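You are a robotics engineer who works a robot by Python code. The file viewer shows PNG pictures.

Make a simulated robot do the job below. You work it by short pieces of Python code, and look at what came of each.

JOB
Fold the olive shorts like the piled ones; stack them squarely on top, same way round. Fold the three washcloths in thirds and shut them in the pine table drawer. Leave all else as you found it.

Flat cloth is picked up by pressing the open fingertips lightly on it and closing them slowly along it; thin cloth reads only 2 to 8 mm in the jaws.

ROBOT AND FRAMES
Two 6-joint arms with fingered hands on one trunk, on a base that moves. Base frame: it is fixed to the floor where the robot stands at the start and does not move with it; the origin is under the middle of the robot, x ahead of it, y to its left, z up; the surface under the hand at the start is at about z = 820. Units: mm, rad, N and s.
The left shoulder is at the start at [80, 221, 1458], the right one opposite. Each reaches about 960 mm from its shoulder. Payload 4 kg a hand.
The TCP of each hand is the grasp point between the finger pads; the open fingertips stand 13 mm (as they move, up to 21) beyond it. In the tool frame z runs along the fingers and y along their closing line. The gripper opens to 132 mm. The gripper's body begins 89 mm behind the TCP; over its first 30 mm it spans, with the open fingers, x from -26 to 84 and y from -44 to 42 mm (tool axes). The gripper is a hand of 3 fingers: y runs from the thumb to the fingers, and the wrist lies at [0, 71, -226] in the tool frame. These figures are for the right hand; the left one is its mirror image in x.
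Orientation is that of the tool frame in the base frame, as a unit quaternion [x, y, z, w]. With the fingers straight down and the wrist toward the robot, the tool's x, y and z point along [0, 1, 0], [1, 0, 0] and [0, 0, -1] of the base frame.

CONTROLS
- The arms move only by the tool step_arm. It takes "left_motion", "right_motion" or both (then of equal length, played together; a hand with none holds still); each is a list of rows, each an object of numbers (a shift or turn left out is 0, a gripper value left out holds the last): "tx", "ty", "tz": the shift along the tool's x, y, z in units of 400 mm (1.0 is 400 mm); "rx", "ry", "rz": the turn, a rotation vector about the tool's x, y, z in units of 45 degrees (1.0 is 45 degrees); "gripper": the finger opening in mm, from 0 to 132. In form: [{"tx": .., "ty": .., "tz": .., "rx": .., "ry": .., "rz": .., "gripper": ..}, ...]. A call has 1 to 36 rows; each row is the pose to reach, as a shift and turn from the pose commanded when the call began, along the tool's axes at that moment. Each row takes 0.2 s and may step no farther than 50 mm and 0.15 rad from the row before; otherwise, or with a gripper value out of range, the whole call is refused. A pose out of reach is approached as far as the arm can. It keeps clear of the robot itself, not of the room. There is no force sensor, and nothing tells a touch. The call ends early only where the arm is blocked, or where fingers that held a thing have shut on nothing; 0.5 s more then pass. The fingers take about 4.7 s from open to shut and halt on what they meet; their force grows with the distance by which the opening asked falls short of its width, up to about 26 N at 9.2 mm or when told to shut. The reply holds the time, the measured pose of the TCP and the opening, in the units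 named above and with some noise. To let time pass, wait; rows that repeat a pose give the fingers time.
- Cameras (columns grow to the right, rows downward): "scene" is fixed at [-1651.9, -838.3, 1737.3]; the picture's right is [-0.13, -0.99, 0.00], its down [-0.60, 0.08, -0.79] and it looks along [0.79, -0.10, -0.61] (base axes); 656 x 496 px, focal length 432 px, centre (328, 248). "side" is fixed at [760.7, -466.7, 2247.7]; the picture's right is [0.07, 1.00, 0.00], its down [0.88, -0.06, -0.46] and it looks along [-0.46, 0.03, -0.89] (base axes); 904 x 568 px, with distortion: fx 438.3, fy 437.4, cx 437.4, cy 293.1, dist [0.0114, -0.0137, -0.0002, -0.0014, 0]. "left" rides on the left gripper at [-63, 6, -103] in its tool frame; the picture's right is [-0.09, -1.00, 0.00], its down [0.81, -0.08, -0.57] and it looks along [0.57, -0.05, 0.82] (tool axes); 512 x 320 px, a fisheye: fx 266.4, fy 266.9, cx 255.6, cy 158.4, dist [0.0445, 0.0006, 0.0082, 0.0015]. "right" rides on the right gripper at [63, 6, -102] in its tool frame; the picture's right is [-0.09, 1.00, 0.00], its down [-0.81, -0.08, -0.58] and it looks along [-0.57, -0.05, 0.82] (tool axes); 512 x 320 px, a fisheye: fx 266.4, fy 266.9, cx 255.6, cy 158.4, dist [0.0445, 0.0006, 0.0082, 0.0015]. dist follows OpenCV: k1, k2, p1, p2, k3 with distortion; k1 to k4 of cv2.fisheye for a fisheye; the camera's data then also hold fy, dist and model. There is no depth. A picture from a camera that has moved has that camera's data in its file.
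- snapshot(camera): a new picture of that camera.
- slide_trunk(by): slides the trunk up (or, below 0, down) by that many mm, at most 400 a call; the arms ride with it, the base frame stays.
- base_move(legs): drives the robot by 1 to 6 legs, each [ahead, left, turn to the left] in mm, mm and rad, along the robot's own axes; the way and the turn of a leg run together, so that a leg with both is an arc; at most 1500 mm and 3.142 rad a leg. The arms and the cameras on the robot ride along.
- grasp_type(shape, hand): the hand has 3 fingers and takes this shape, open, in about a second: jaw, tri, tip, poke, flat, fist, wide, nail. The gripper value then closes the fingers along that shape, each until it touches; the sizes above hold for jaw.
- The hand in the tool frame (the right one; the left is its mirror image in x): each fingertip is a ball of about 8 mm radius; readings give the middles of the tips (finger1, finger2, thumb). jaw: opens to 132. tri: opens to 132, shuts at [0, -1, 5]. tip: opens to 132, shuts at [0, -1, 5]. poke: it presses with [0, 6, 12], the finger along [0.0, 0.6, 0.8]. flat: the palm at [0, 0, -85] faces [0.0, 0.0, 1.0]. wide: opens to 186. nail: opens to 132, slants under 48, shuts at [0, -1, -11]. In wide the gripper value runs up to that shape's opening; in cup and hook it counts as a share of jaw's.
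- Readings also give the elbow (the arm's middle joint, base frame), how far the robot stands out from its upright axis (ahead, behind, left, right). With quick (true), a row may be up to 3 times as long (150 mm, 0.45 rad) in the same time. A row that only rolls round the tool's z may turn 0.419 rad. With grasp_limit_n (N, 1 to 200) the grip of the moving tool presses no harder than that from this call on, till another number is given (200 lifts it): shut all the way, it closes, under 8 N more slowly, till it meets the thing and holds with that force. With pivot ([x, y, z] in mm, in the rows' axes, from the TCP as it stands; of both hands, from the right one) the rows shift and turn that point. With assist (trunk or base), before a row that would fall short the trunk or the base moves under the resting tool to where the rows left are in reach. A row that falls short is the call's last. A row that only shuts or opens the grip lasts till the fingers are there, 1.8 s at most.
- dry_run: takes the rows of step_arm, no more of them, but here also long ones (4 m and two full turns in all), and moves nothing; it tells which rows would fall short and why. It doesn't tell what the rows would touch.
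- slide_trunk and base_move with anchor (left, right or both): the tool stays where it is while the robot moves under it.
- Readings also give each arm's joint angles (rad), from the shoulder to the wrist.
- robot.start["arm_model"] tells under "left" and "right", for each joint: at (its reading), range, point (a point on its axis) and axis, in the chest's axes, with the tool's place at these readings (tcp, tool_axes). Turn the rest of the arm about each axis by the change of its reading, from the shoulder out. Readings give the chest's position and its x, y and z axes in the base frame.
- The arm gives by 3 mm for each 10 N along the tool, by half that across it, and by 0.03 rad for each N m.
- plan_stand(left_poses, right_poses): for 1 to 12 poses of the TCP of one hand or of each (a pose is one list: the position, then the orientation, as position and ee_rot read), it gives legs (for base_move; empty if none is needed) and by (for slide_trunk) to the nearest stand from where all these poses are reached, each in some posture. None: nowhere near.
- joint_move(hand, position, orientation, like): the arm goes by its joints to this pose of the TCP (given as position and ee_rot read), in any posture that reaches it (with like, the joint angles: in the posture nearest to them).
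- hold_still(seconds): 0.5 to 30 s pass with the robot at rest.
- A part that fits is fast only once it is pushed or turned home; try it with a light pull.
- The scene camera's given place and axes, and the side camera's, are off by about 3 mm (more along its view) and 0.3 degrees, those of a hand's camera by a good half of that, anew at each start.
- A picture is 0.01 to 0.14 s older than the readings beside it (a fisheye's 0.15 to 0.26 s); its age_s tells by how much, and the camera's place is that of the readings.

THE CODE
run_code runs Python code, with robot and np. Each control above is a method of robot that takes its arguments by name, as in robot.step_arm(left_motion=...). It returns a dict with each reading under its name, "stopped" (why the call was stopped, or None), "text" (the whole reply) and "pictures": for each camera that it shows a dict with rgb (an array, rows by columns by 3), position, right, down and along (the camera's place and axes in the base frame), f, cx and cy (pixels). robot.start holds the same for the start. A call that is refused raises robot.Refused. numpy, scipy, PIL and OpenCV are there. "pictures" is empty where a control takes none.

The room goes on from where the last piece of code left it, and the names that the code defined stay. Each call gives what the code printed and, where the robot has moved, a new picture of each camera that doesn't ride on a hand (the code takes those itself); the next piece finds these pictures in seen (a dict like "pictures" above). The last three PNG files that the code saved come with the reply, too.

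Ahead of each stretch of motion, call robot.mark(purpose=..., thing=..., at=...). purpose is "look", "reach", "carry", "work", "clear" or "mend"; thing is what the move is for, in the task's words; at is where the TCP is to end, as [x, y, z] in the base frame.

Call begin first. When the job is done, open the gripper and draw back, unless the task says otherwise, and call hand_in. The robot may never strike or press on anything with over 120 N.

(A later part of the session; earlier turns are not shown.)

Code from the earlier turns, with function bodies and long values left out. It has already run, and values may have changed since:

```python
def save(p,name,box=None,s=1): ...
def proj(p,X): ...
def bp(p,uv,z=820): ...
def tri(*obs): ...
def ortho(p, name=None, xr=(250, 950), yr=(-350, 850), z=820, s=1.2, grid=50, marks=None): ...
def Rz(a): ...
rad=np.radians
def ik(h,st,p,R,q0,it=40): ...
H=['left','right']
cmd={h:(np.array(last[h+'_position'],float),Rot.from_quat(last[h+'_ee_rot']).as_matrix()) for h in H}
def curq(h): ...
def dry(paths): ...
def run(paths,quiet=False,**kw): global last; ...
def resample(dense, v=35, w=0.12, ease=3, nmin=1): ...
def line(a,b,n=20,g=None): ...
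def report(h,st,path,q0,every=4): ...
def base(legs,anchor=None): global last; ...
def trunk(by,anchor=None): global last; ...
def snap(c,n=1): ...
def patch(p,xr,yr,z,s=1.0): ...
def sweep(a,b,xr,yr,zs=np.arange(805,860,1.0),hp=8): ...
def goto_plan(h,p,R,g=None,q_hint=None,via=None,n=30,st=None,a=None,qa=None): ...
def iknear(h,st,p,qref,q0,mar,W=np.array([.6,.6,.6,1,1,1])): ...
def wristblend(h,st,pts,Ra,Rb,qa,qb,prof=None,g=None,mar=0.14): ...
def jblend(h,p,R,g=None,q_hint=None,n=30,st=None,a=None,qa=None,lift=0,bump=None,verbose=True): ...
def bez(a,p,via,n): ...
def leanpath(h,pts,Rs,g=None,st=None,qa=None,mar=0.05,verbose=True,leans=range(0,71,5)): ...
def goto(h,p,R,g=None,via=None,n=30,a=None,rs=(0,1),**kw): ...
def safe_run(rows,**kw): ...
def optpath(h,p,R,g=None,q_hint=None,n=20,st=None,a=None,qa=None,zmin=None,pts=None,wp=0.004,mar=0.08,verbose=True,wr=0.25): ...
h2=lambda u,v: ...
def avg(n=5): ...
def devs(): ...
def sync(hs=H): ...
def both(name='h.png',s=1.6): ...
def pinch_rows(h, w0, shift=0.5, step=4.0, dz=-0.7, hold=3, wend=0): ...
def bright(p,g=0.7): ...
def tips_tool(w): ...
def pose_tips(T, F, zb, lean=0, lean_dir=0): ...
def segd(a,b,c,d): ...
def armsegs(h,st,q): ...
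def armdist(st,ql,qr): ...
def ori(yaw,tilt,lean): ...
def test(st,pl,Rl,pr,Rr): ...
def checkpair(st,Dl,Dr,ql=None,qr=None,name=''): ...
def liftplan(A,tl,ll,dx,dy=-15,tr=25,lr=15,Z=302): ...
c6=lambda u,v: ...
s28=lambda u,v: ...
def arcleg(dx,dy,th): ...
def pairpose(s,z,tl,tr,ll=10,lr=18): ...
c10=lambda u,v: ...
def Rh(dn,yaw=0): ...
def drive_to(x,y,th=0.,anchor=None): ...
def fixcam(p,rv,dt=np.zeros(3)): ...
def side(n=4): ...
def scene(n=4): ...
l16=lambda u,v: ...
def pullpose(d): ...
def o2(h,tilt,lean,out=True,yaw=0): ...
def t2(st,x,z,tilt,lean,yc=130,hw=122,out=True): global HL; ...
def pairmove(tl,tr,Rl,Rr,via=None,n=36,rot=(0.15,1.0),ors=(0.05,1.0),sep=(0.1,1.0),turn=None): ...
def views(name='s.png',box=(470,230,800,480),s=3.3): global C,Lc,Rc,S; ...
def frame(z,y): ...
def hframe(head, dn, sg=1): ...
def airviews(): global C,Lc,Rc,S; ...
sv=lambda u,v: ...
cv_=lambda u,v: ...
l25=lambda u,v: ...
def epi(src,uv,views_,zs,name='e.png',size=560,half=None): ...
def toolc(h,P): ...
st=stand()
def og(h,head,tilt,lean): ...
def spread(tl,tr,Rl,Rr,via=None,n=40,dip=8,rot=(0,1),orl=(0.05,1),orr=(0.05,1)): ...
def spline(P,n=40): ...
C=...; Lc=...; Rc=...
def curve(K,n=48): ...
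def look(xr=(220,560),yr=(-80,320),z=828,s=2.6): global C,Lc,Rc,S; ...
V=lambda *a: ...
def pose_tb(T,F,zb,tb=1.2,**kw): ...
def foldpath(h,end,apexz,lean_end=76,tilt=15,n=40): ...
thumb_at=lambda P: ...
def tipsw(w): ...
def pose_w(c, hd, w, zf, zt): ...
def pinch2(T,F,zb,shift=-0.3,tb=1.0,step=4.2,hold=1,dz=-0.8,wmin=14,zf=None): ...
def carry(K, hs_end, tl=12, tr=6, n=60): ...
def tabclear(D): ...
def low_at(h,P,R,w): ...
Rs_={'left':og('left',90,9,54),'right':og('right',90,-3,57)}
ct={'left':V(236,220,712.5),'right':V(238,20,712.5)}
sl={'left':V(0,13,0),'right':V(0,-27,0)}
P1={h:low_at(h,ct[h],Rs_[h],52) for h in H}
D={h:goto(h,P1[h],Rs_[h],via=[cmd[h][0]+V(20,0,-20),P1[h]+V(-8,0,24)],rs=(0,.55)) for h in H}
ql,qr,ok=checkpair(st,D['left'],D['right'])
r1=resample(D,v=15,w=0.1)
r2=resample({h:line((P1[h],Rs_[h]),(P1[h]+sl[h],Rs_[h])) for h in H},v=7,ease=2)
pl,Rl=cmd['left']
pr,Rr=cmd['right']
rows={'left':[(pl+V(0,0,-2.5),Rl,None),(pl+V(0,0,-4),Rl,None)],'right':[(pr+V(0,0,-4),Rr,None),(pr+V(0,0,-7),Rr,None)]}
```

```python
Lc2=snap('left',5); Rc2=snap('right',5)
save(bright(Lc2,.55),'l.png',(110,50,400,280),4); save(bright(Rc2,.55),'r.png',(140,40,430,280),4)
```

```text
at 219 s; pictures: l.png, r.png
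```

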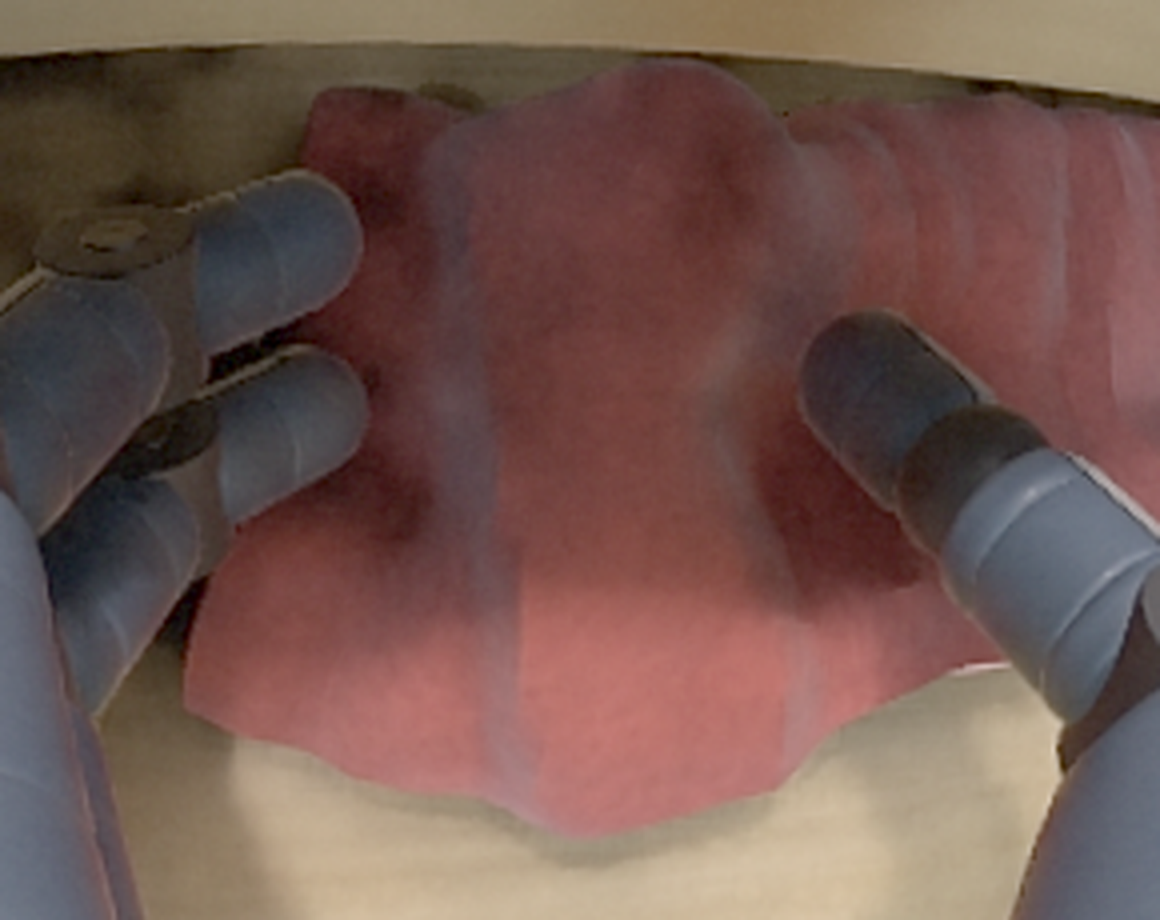

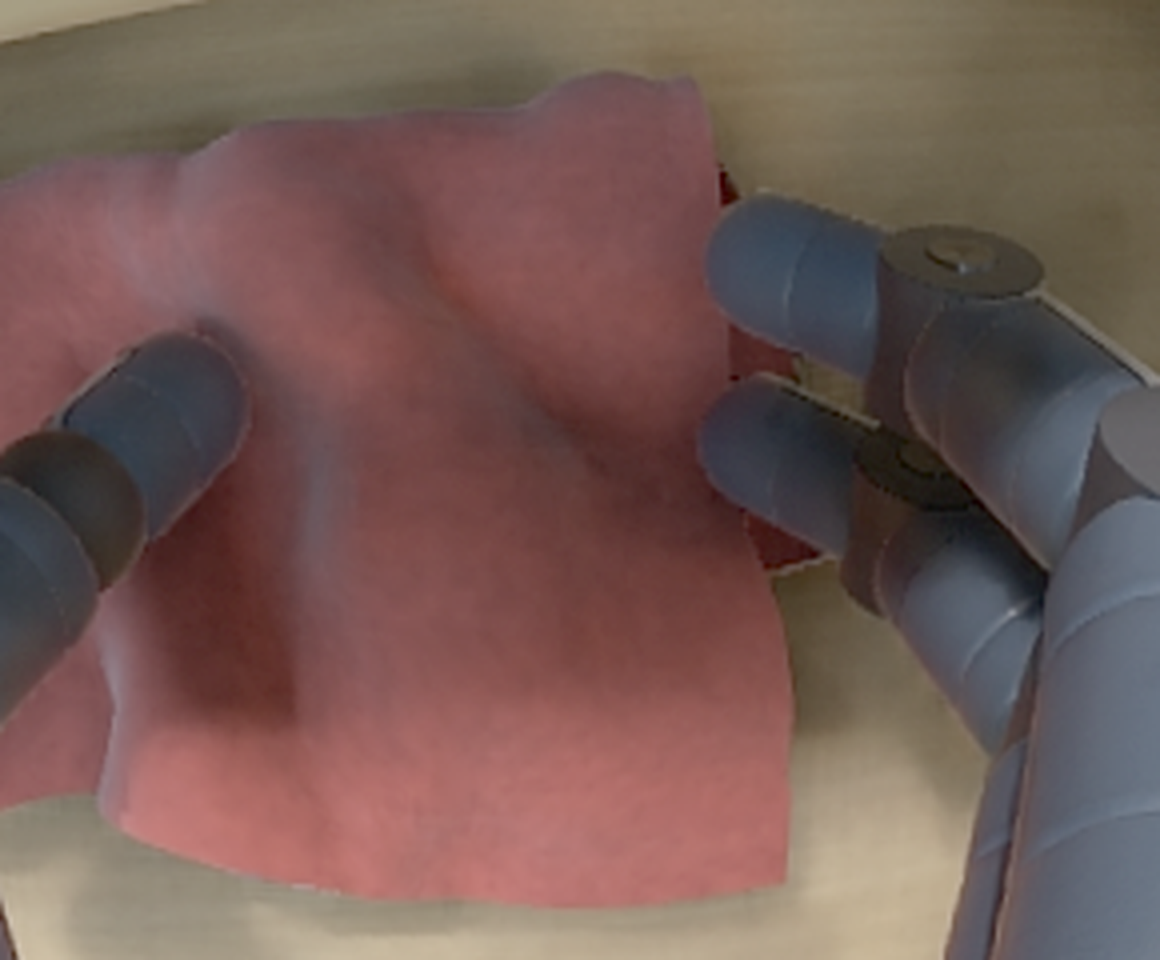

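```python
pl,Rl=cmd['left']; pr,Rr=cmd['right']
rows={'left':[(pl+V(0,y,z),Rl,None) for y,z in ((0.5,-2),(2,-2.5),(3.5,-2.5),(4,-2.5))],'right':[(pr+V(0,-y,z),Rr,None) for y,z in ((1.5,-2),(7,-2.5),(13,-2.5),(17,-2.5))]}
if safe_run(rows):
    D={}
    for h,sg in (('left',1),('right',-1)):
        p,R=cmd[h]; D[h]=goto(h,V(172,p[1]+(0 if sg>0 else 25),800),og(h,90,10 if sg>0 else 0,42),via=p+V(-22,0,42),rs=(0.3,1))
    print(tabclear(D)); robot.mark(purpose='clear',thing='red washcloth',at=D['left'][-1][0].round().tolist())
    if min(tabclear(D))>10 and safe_run(resample(D,v=20,w=0.1)):
        look(xr=(-60,260),yr=(-150,320),z=715,s=2.3); save(bright(C,.7),'o.png',(10,160,130,225),10)
        ortho(bright(Lc,.6),'l.png',(150,340),(-70,310),z=712,s=3); ortho(bright(Rc,.6),'r.png',(150,340),(-70,310),z=712,s=3)
```

```text
t 220.1 stopped: None stand [-184.4  203.    -0.  1463.2]
  left [233.8 205.5 730.3] dev [-0.8   1.27  0.45] ang 0.004 w 51.2 q [-0.58 -0.23  1.16  2.11 -0.41 -0.22] tips [[-11.9, 34.1, 5.2], [11.6, 34.0, 5.9], [0.4, -34.8, 4.0]]
  right [242.1  11.3 723.3] dev [0.43 1.07 0.38] ang 0.001 w 51.5 q [ 0.18 -0.32  1.2   1.59 -0.79 -0.17] tips [[11.8, 34.2, 5.9], [-12.8, 34.0, 4.6], [-0.8, -34.9, 3.6]]
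left lean 0 err 0.001 q [-0.7  -0.47  1.69  1.08 -0.36  1.04] margins [1.18 0.69 0.9  0.74 1.65 2.04] OK
right lean 0 err 0.001 q [ 0.13 -0.6   1.79  1.08 -0.93  0.58] margins [1.67 0.57 0.81 1.31 1.09 2.48] OK
(np.float64(20.1), np.float64(44.2))
t 222.4 stopped: None stand [-184.3  203.    -0.  1463.2]
  left [171.7 205.9 799.9] dev [-0.3   1.67 -0.1 ] ang 0.001 w 51.2 q [-0.67 -0.46  1.68  1.12 -0.38  0.99] tips [[-11.9, 34.1, 5.2], [11.6, 34.0, 5.9], [0.4, -34.8, 4.0]]
  right [172.3  36.1 800.1] dev [0.3  0.87 0.1 ] ang 0.001 w 51.5 q [ 0.13 -0.58  1.77  1.09 -0.92  0.58] tips [[11.8, 34.2, 5.9], [-12.8, 34.0, 4.6], [-0.8, -34.9, 3.6]]
at 222 s; pictures: scene, side, o.png, l.png, r.png
```

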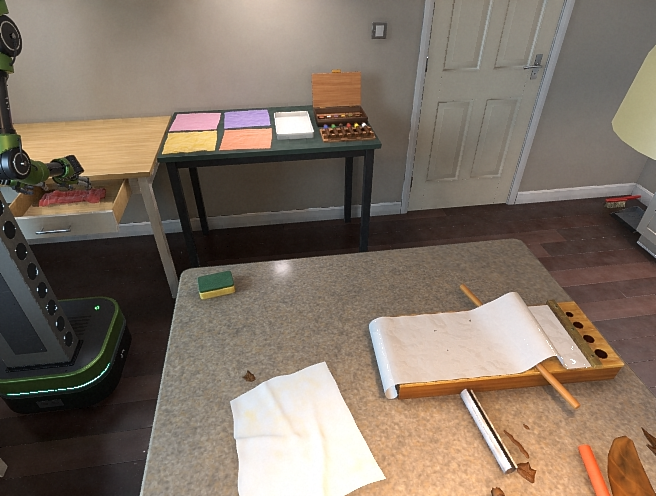

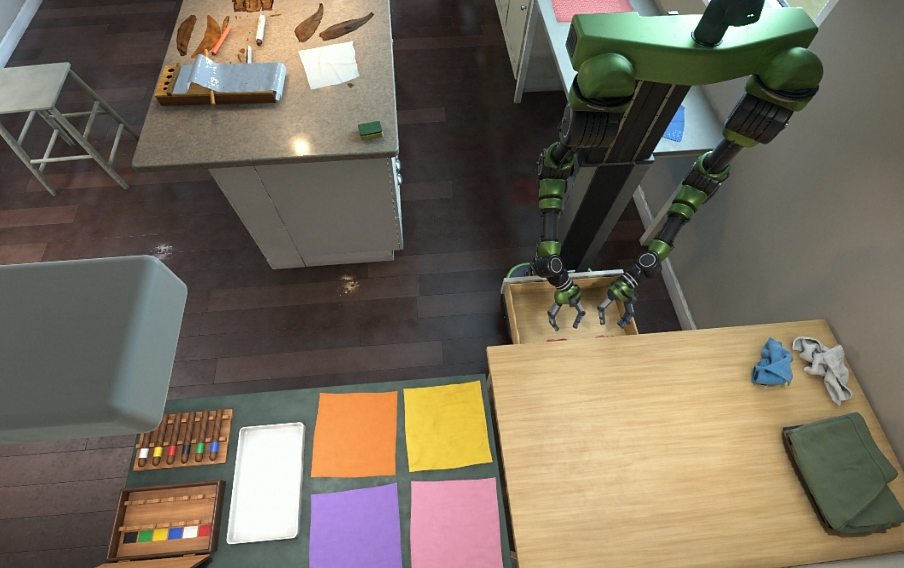

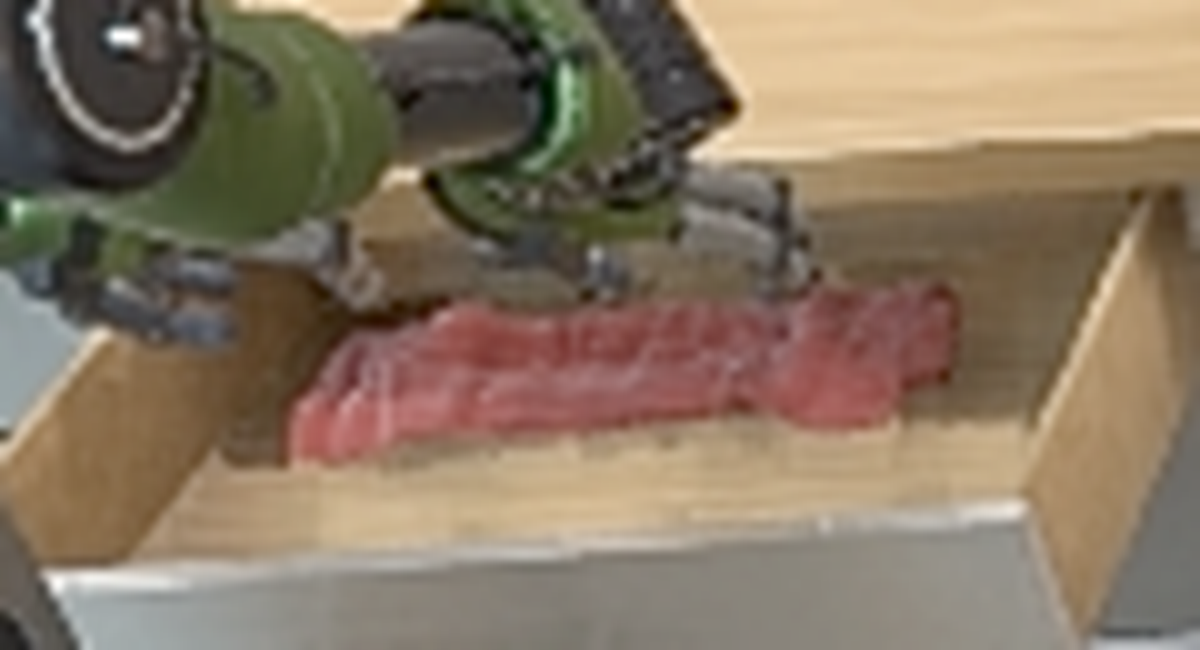

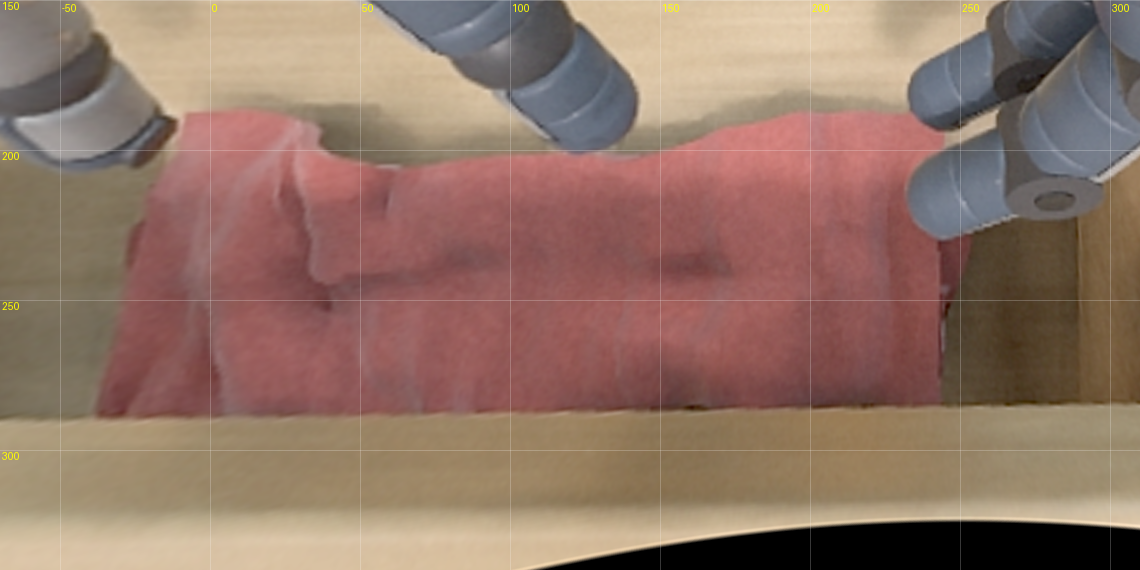

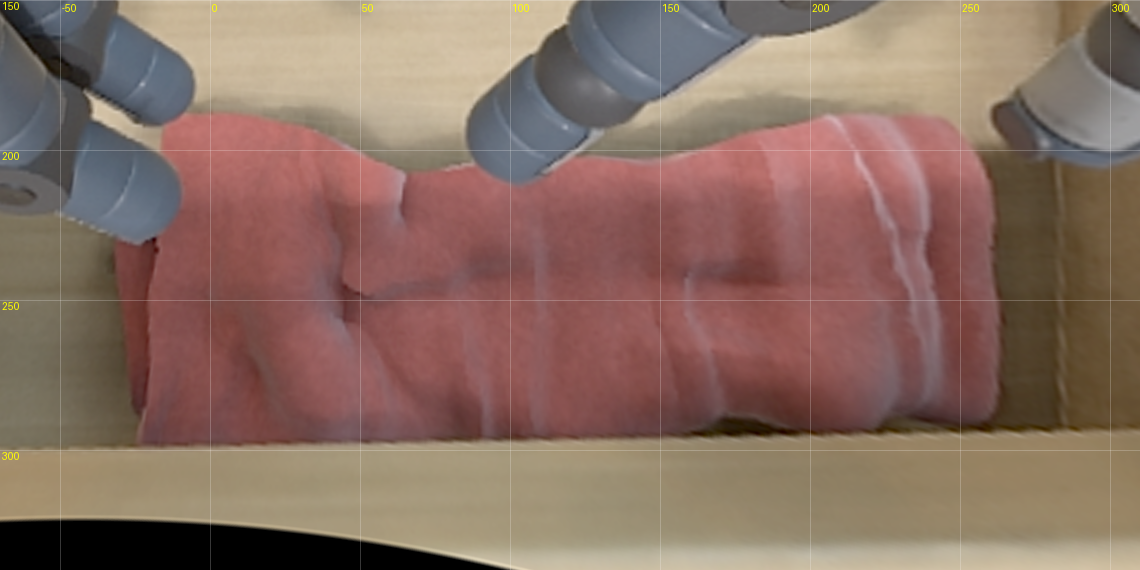

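```python
S=side(14); ortho(bright(S,.8),'o.png',(230,560),(550,980),z=830,s=3); save(bright(S,.8),'s.png',(745,328,860,412),11)
```

```text
at 222 s; pictures: o.png, s.png
```

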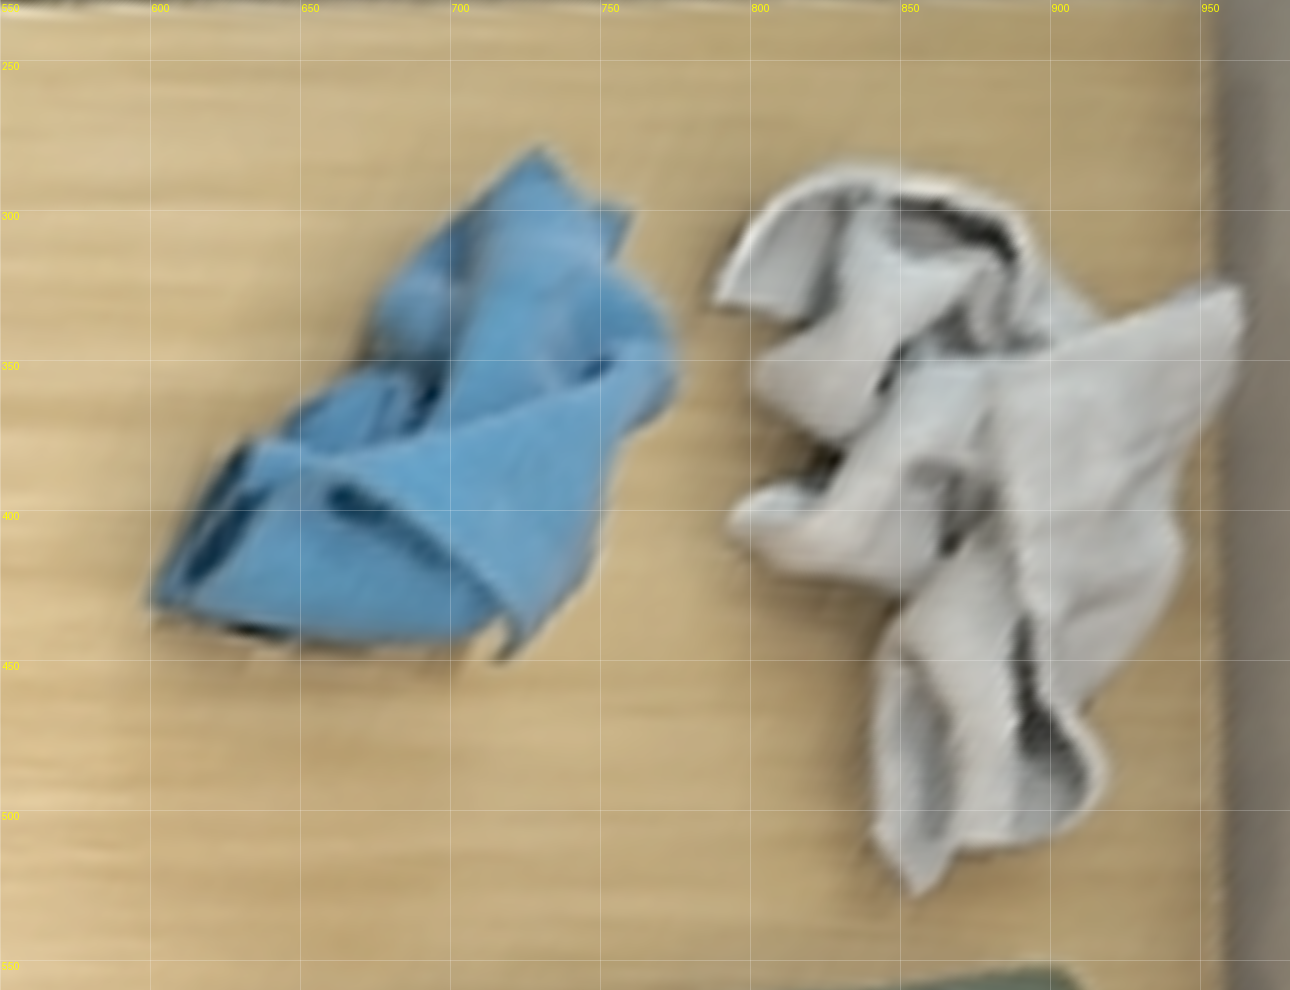

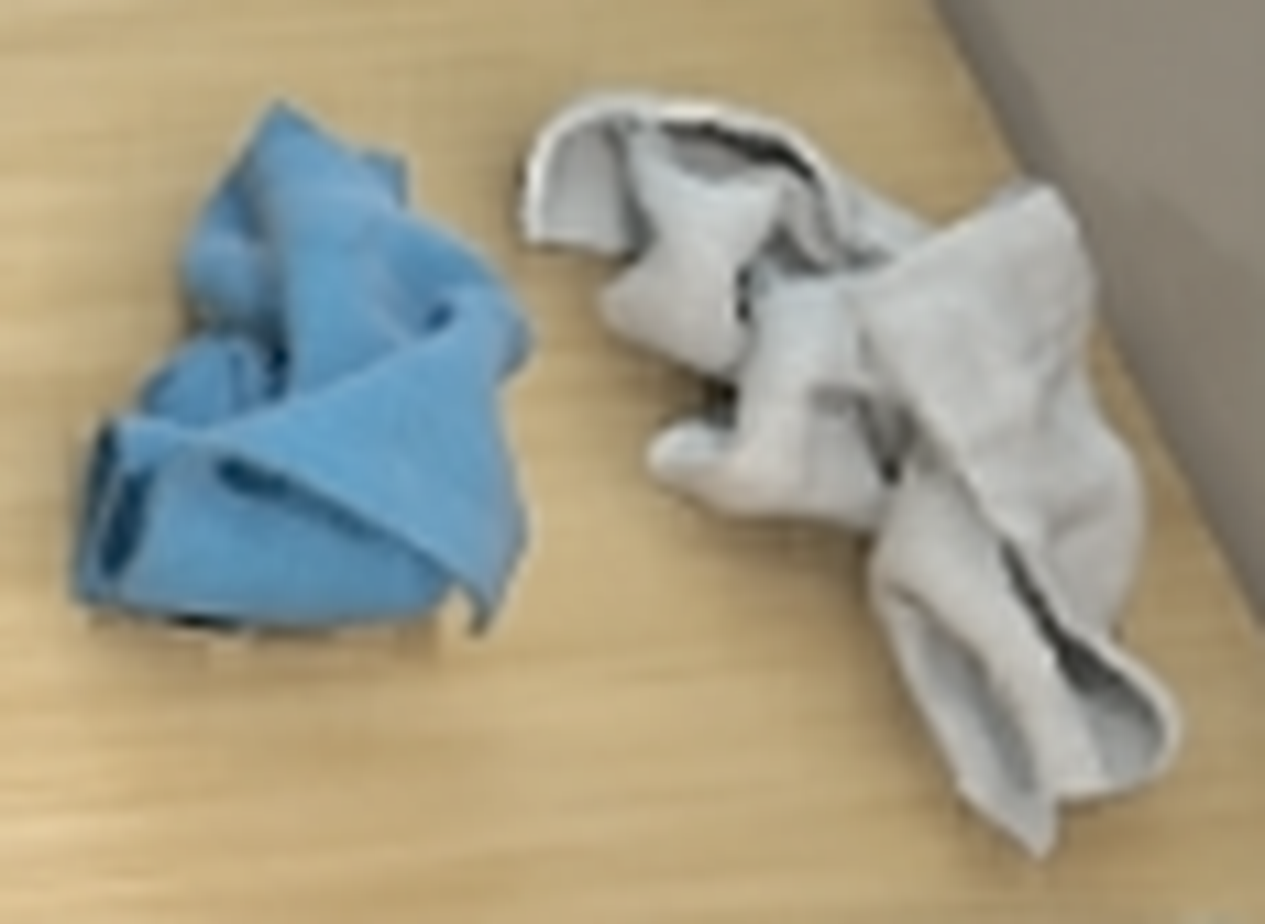

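```python
pl=V(425,700,945); Rl=og('left',88,0,24)
pr=V(455,120,1020); Rr=hframe(150,37,1)
Dl=goto('left',pl,Rl,g=84.,via=[V(170,215,960),V(330,520,1010)],rs=(0.1,1),n=40); okl=leanpath.ok
Dr=goto('right',pr,Rr,g=44.,via=[V(175,40,950),V(330,60,1020)],rs=(0.15,1),n=40); okr=leanpath.ok
D={'left':Dl,'right':Dr}
ql,qr,ok=checkpair(st,Dl,Dr); print(tabclear(D))
rows=resample(D,v=42,w=0.13); print(len(rows['left'])); print(dry(rows))
```

```text
left lean 0 err 0.000 q [ 0.68  0.5   1.18  0.78 -1.83  0.86] margins [1.21 0.59 0.4  1.92 0.12 1.76] OK
right lean 15 err 0.071 q [ 0.02  0.9   0.51  1.04 -1.71  2.42] margins [1.73 0.48 0.38 1.73 0.23 0.6 ] BAD
 errL 0.000 errR 0.071 marL [1.17 0.59 0.4  1.78 0.12 1.76] marR [1.73 0.48 0.18 1.73 0.23 0.58] dist 169
(np.float64(71.7), np.float64(119.4))
19
right hand would fall short: row 18, 19 (row 18: the arm is stretched; short by 8.0 mm and 0.052 rad; the last pose is in reach with the trunk moved by -100.0 mm; with assist the robot looks for a place from which the rows are in reach)
left fingertips at the last pose, as now bent (base frame): [[440.0, 735.0, 945.0], [418.0, 736.0, 936.0], [426.0, 666.0, 941.0]]
right fingertips at the last pose, as now bent (base frame): [[440.0, 90.0, 1007.0], [428.0, 97.0, 1027.0], [470.0, 153.0, 1018.0]]
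at 222 s; pictures: scene, side
```

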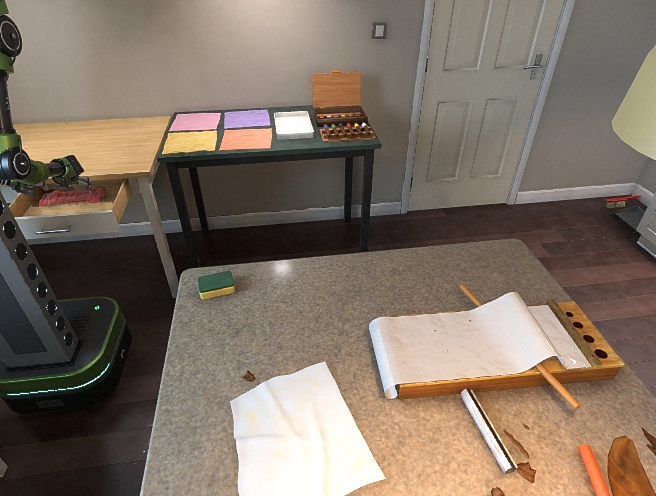

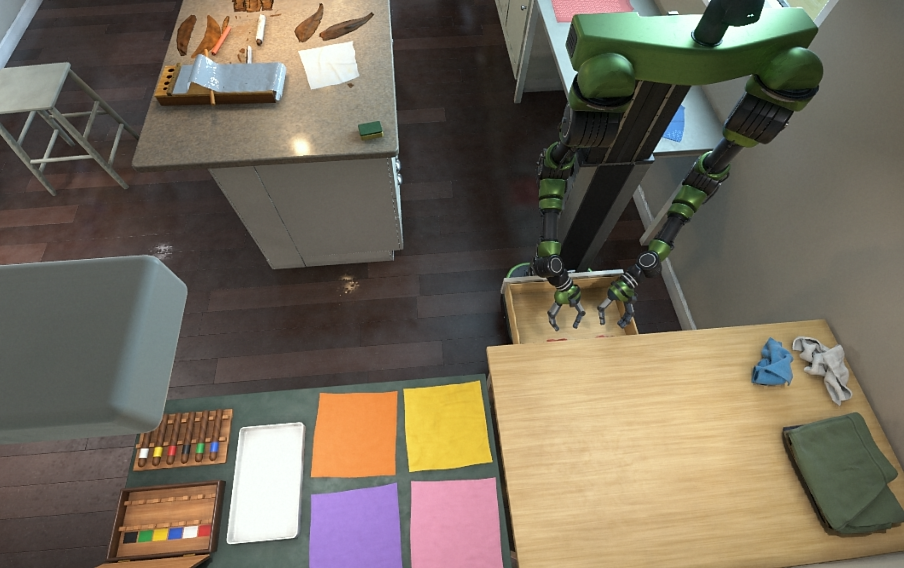

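```python
pr=V(385,75,1020); Rr=hframe(112,35,1)
Dr=goto('right',pr,Rr,g=44.,via=[V(175,40,950),V(300,50,1020)],rs=(0.15,1),n=40)
D={'left':Dl,'right':Dr}
ql,qr,ok=checkpair(st,Dl,Dr); print(tabclear(D))
for ln in (0,10,20): print(ln,ik('left',st,V(432,715,838),og('left',85,0,ln),ql,it=100))
rows=resample(D,v=42,w=0.13); print(len(rows['left']))
if ok:
    robot.mark(purpose='reach',thing='blue washcloth',at=[432,715,838])
    if safe_run(rows):
        Lc=snap('left',5); Lc1=Lc; save(bright(Lc,.8),'l.png',None,2.5); ortho(bright(Lc,.8),'o.png',(240,520),(560,900),z=830,s=3.2)
```

```text
right lean 0 err 0.001 q [ 0.21  0.33  1.44  1.08 -1.48  2.99] margins [1.66 0.51 0.38 1.8  0.43 0.08] OK
 errL 0.000 errR 0.001 marL [1.17 0.59 0.4  1.78 0.12 1.76] marR [1.66 0.51 0.38 1.78 0.43 0.01] dist 169
(np.float64(71.7), np.float64(119.4))
0 (array([ 0.6 ,  0.79,  0.48,  0.51, -1.72,  0.84]), np.float64(0.1283912329610086))
10 (array([ 0.63,  0.76,  0.48,  0.59, -1.62,  0.71]), np.float64(0.047876596950384445))
20 (array([ 0.67,  0.73,  0.47,  0.68, -1.53,  0.54]), np.float64(0.00027092086671760027))
19
t 227.4 stopped: None stand [-184.4  203.    -0.  1463.2]
  left [425.9 701.6 944.4] dev [ 0.9  1.6 -0.6] ang 0.004 w 84.6 q [ 0.67  0.52  1.16  0.78 -1.82  0.85] tips [[-11.5, 49.3, 5.7], [12.0, 49.2, 5.7], [-0.3, -50.8, 3.6]]
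  right [ 385.2   76.4 1019.5] dev [ 0.2  1.4 -0.5] ang 0.002 w 44.2 q [ 0.21  0.34  1.43  1.09 -1.47  2.98] tips [[12.1, 29.8, 5.6], [-11.5, 30.1, 4.2], [-0.3, -31.4, 4.3]]
at 227 s; pictures: scene, side, l.png, o.png
```

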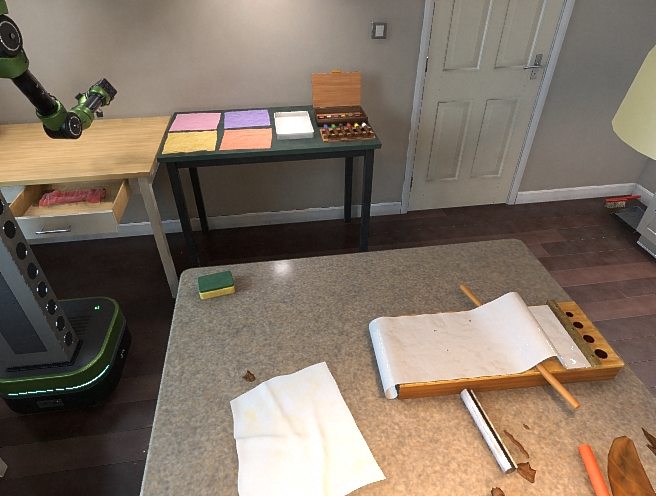

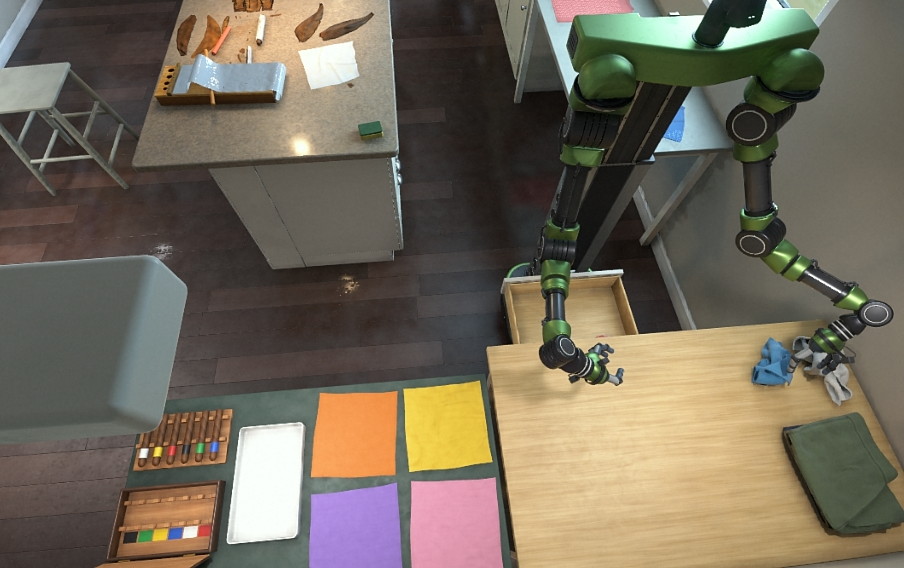

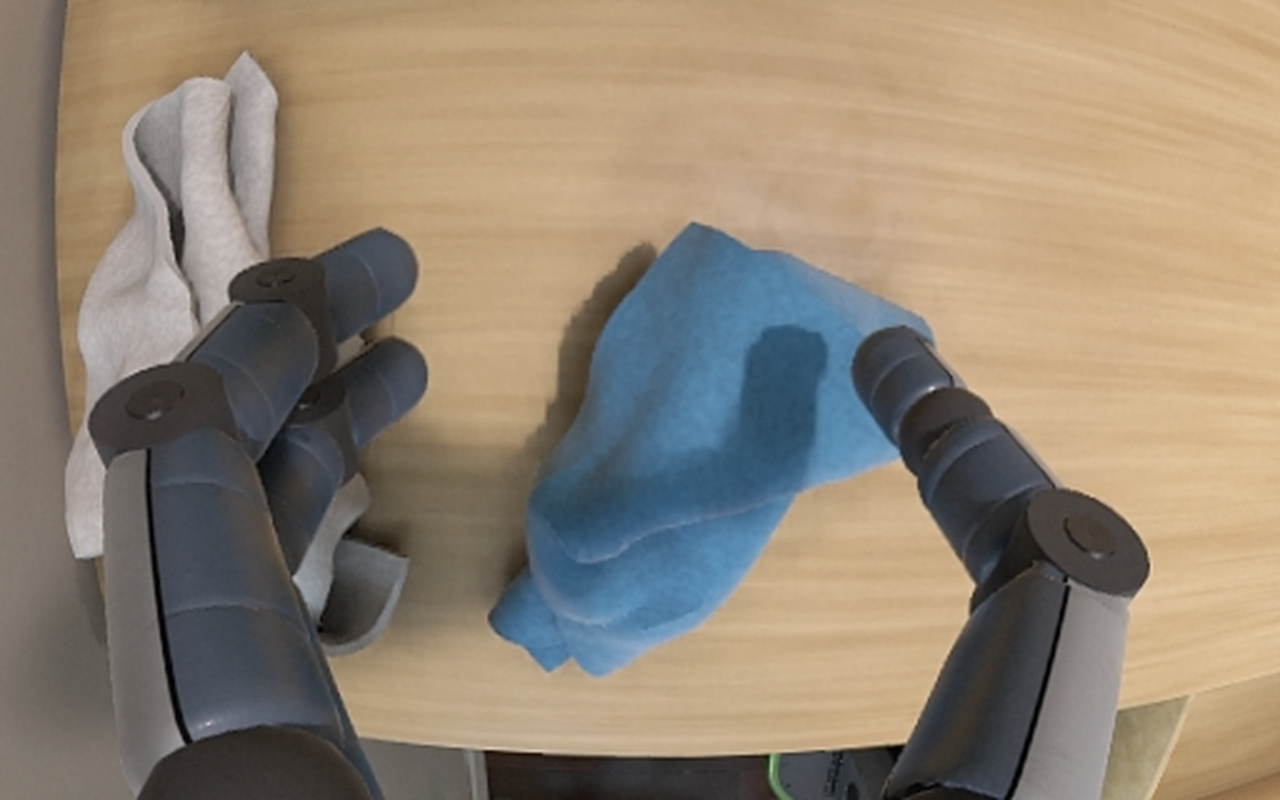

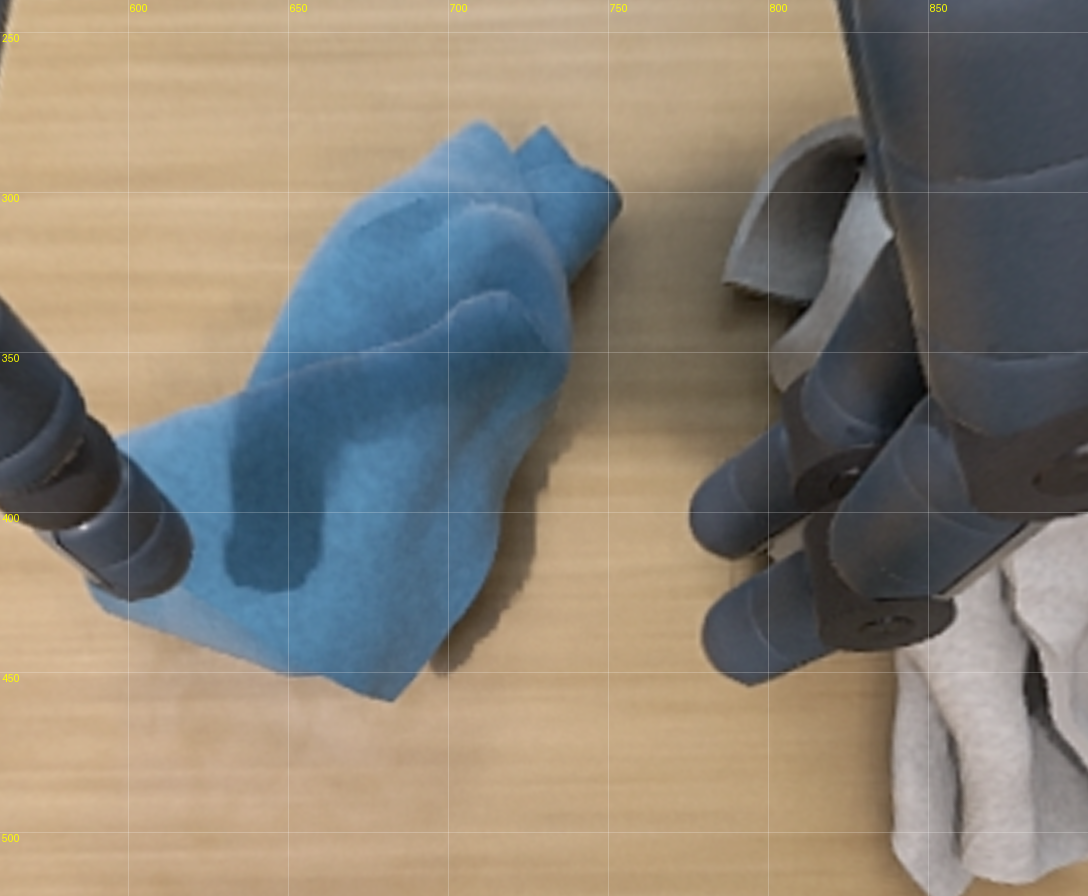

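```python
Sb=S; s11=lambda u,v:(745+u/11-.5,328+v/11-.5); l25_=lambda u,v:(u/2.5-.5,v/2.5-.5)
for nm,a,b in [('tip',(480,634),(693,222)),('bend',(528,530),(605,325)),('B3',(403,157),(488,620)),('B2',(280,100),(598,677)),('g1',(530,243),(408,558)),('g2',(1042,858),(247,50))]:
    print(nm,tri((Sb,s11(*a)),(Lc,l25_(*b))))
for uv in [(440,580),(380,545),(300,495),(230,455)]:
    print(uv,[ (z,(proj(Lc,bp(Sb,s11(*uv),z))[0]*2.5).round().tolist(),bp(Sb,s11(*uv),z)[:2].round().tolist()) for z in (850,860,870,880)])
save(bright(Lc,.7),'l.png',(200,70,400,220),6); save(bright(Sb,.7),'s.png',(745,345,805,392),18)
```

```text
tip (array([457.46, 686.2 , 867.21]), [0.8619805382729777, 0.8619805382730398])
bend (array([427.72, 710.68, 871.42]), [2.3836982226570718, 2.383698222656884])
B3 (array([304.02, 753.93, 835.78]), [1.979095749490556, 1.979095749490728])
B2 (array([288.54, 710.09, 850.25]), [3.1702305875445473, 3.1702305875444323])
g1 (array([331.88, 783.51, 835.87]), [0.9810602546767501, 0.981060254676649])
g2 (array([527.32, 858.92, 825.05]), [1.1921886261101131, 1.1921886261101606])
(440, 580) [(850, [652.0, 281.0], [438.0, 696.0]), (860, [681.0, 276.0], [440.0, 688.0]), (870, [712.0, 270.0], [442.0, 679.0]), (880, [747.0, 264.0], [445.0, 671.0])]
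(380, 545) [(850, [691.0, 320.0], [426.0, 683.0]), (860, [721.0, 316.0], [428.0, 674.0]), (870, [754.0, 313.0], [431.0, 666.0]), (880, [790.0, 308.0], [433.0, 658.0])]
(300, 495) [(850, [741.0, 374.0], [409.0, 665.0]), (860, [772.0, 372.0], [412.0, 657.0]), (870, [805.0, 371.0], [414.0, 649.0]), (880, [842.0, 369.0], [417.0, 641.0])]
(230, 455) [(850, [784.0, 416.0], [396.0, 649.0]), (860, [815.0, 416.0], [398.0, 641.0]), (870, [849.0, 416.0], [401.0, 633.0]), (880, [886.0, 416.0], [403.0, 625.0])]
at 227 s; pictures: l.png, s.png
```

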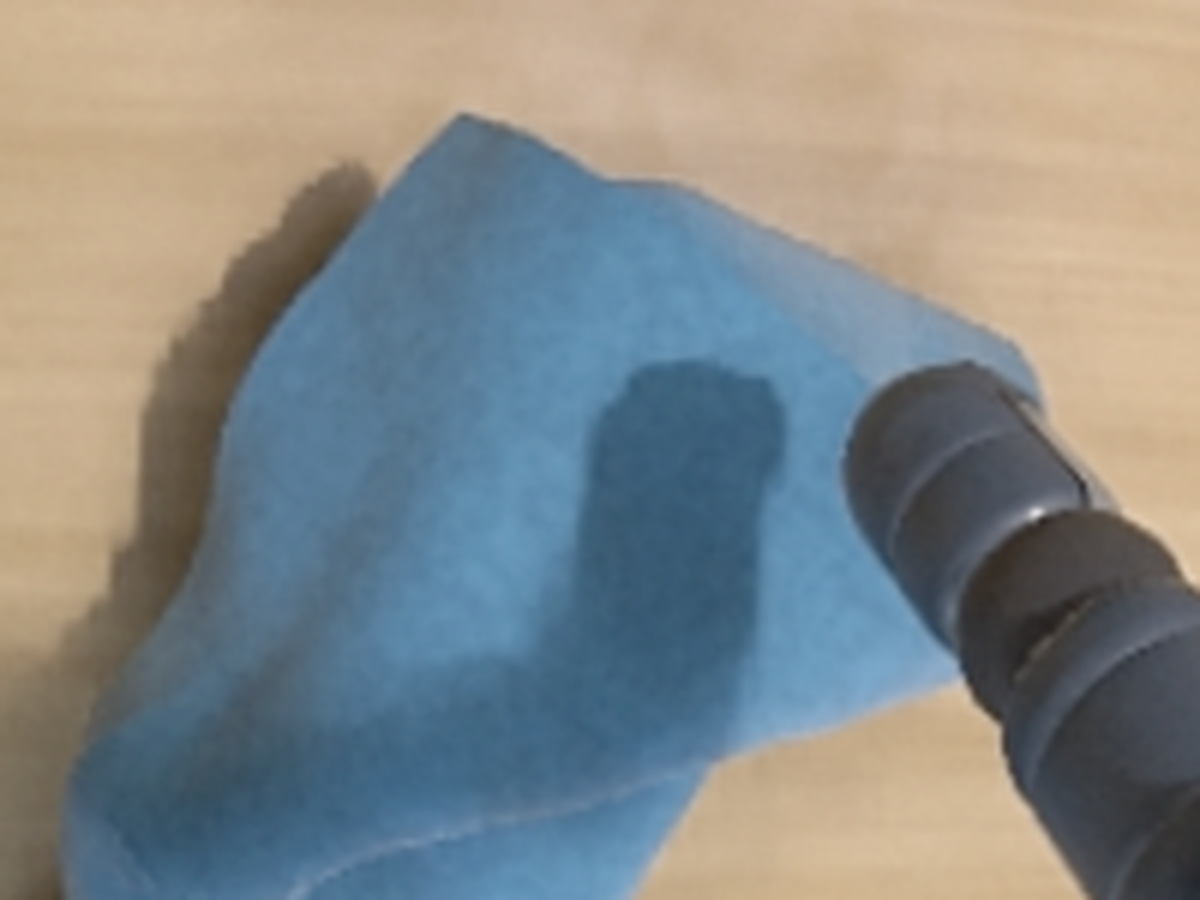

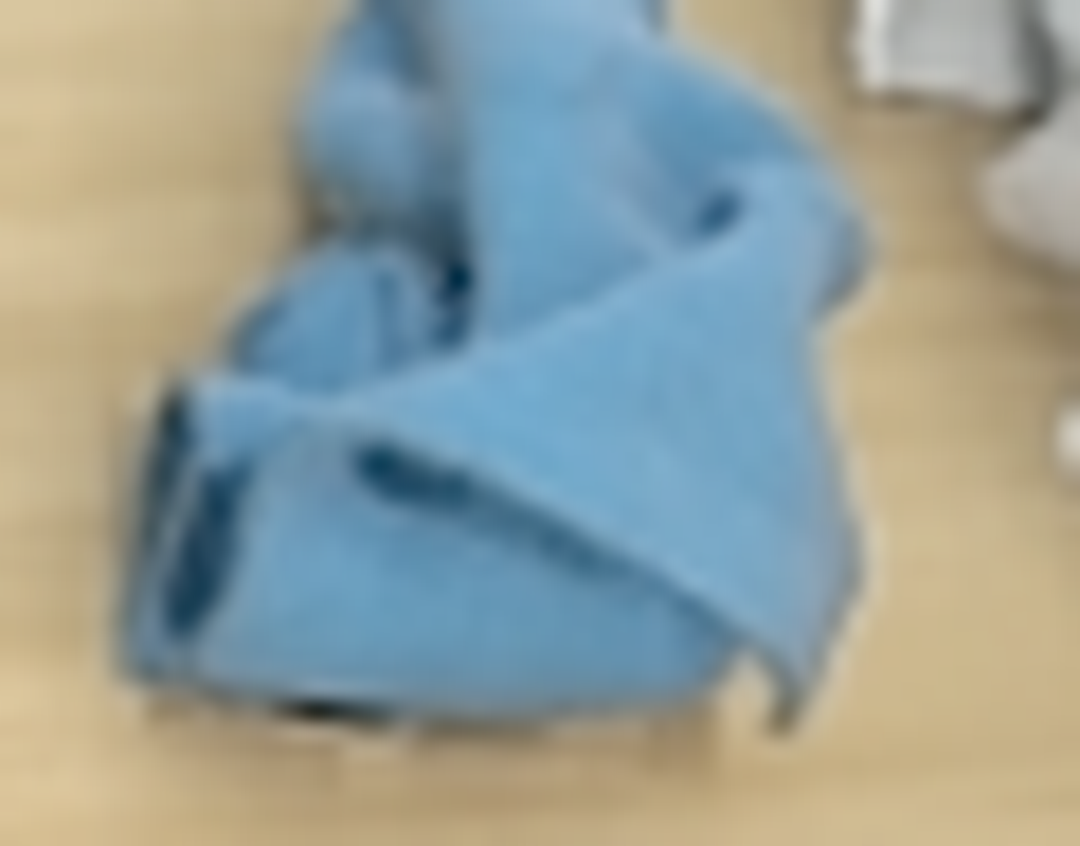

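```python
for tilt in (-45,-52):
    for ln in (0,10):
        q,e=ik('left',st,V(436,687,880),og('left',90,tilt,ln),curq('left'),it=100); q2,e2=ik('left',st,V(490,680,885),og('left',90,tilt,ln),q,it=100); print(tilt,ln,q,round(e,3),q2,round(e2,3))
for yaw in (-60,-35,0):
    for tilt in (-20,0,22):
        for ln in (62,75):
            q,e=ik('left',st,V(345,235,1235),Rz(rad(yaw))@og('left',90,tilt,ln),V(-0.06,0.24,2.11,1.56,-1.89,1.19),it=100); print(yaw,tilt,ln,q,round(e,3))
```

```text
-45 0 [ 0.29  0.52  0.96 -0.08 -1.47  1.3 ] 0.0 [ 0.25  0.76  0.56 -0.09 -1.3   1.35] 0.0
-45 10 [ 0.3   0.4   1.15 -0.03 -1.36  1.28] 0.0 [ 0.27  0.58  0.87 -0.04 -1.26  1.33] 0.001
-52 0 [ 0.24  0.51  0.94 -0.21 -1.41  1.36] 0.0 [ 0.21  0.76  0.5  -0.22 -1.23  1.43] 0.0
-52 10 [ 0.26  0.39  1.11 -0.17 -1.29  1.36] 0.0 [ 0.22  0.58  0.83 -0.18 -1.2   1.42] 0.001
-60 -20 62 [-0.03  0.15  2.34  1.16 -1.83  1.09] 0.0
-60 -20 75 [ 0.02  0.03  2.3   1.29 -1.63  0.86] 0.0
-60 0 62 [ 0.05  0.3   2.09  1.52 -2.01  1.09] 0.028
-60 0 75 [ 0.09  0.2   2.07  1.6  -1.91  0.85] 0.0
-60 22 62 [ 0.07  0.46  1.75  1.82 -2.01  1.1 ] 0.284
-60 22 75 [ 0.09  0.4   1.74  1.85 -2.01  0.85] 0.228
-35 -20 62 [-0.28  0.03  2.49  0.64 -1.55  1.36] 0.0
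-35 -20 75 [-0.25 -0.13  2.47  0.75 -1.21  1.14] 0.0
-35 0 62 [-0.04  0.12  2.36  1.15 -1.72  1.26] 0.0
-35 0 75 [-0.01 -0.02  2.34  1.25 -1.52  0.96] 0.0
-35 22 62 [ 0.07  0.25  2.1   1.58 -1.9   1.19] 0.0
-35 22 75 [ 0.1   0.16  2.08  1.62 -1.83  0.9 ] 0.001
0 -20 62 [-0.69  0.1   2.41 -0.28 -1.42  1.93] 0.0
0 -20 75 [-0.74 -0.04  2.38 -0.42 -1.08  1.97] 0.0
0 0 62 [-0.44  0.01  2.51  0.3  -1.34  1.71] 0.0
0 0 75 [-0.47 -0.15  2.48  0.28 -0.99  1.54] 0.0
0 22 62 [-0.13 -0.01  2.44  0.99 -1.39  1.42] 0.0
0 22 75 [-0.14 -0.13  2.42  1.05 -1.22  1.09] 0.001
at 227 s; pictures: none, as the robot has not moved
```

```python
Rg=og('left',90,-50,5); pg=V(436,687,880); pre=pg+V(42,0,1)
Dl=goto('left',pre,Rg,g=34.,via=[V(455,695,945),pre+V(22,0,30)],rs=(0,.8))
rows=resample({'left':Dl},v=22,w=0.13); print(len(rows['left']))
robot.mark(purpose='reach',thing='blue washcloth',at=pg.tolist())
if leanpath.ok and safe_run(rows):
    Lc=snap('left',5); save(bright(Lc,.8),'l.png',None,2.5)
    print(proj(Lc,V(457.5,686.2,867.2))*2.5, [ (proj(Lc,pg+Rg@(t*V(-1,1,1)))[0]*2.5).round() for t in tips_tool(34)])
```

```text
left lean 0 err 0.000 q [ 0.24  0.61  0.78 -0.16 -1.27  1.38] margins [1.24 1.54 0.75 2.18 0.23 1.63] OK
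11
t 231.0 stopped: None stand [-184.4  203.    -0.  1463.2]
  left [479.1 688.  881. ] dev [1.1 1.  0. ] ang 0.002 w 33.9 q [ 0.24  0.63  0.75 -0.16 -1.26  1.38] tips [[-12.1, 25.2, 5.0], [12.1, 25.1, 4.9], [0.2, -25.9, 3.1]]
  right [ 385.1   75.7 1019.7] dev [ 0.1  0.7 -0.3] ang 0.002 w 44.2 q [ 0.21  0.34  1.43  1.09 -1.47  2.98] tips [[12.1, 29.8, 5.6], [-11.5, 30.1, 4.2], [-0.3, -31.4, 4.3]]
[[680.59 439.5 ]] [array([504., 468.]), array([508., 544.]), array([730., 527.])]
at 231 s; pictures: scene, side, l.png
```

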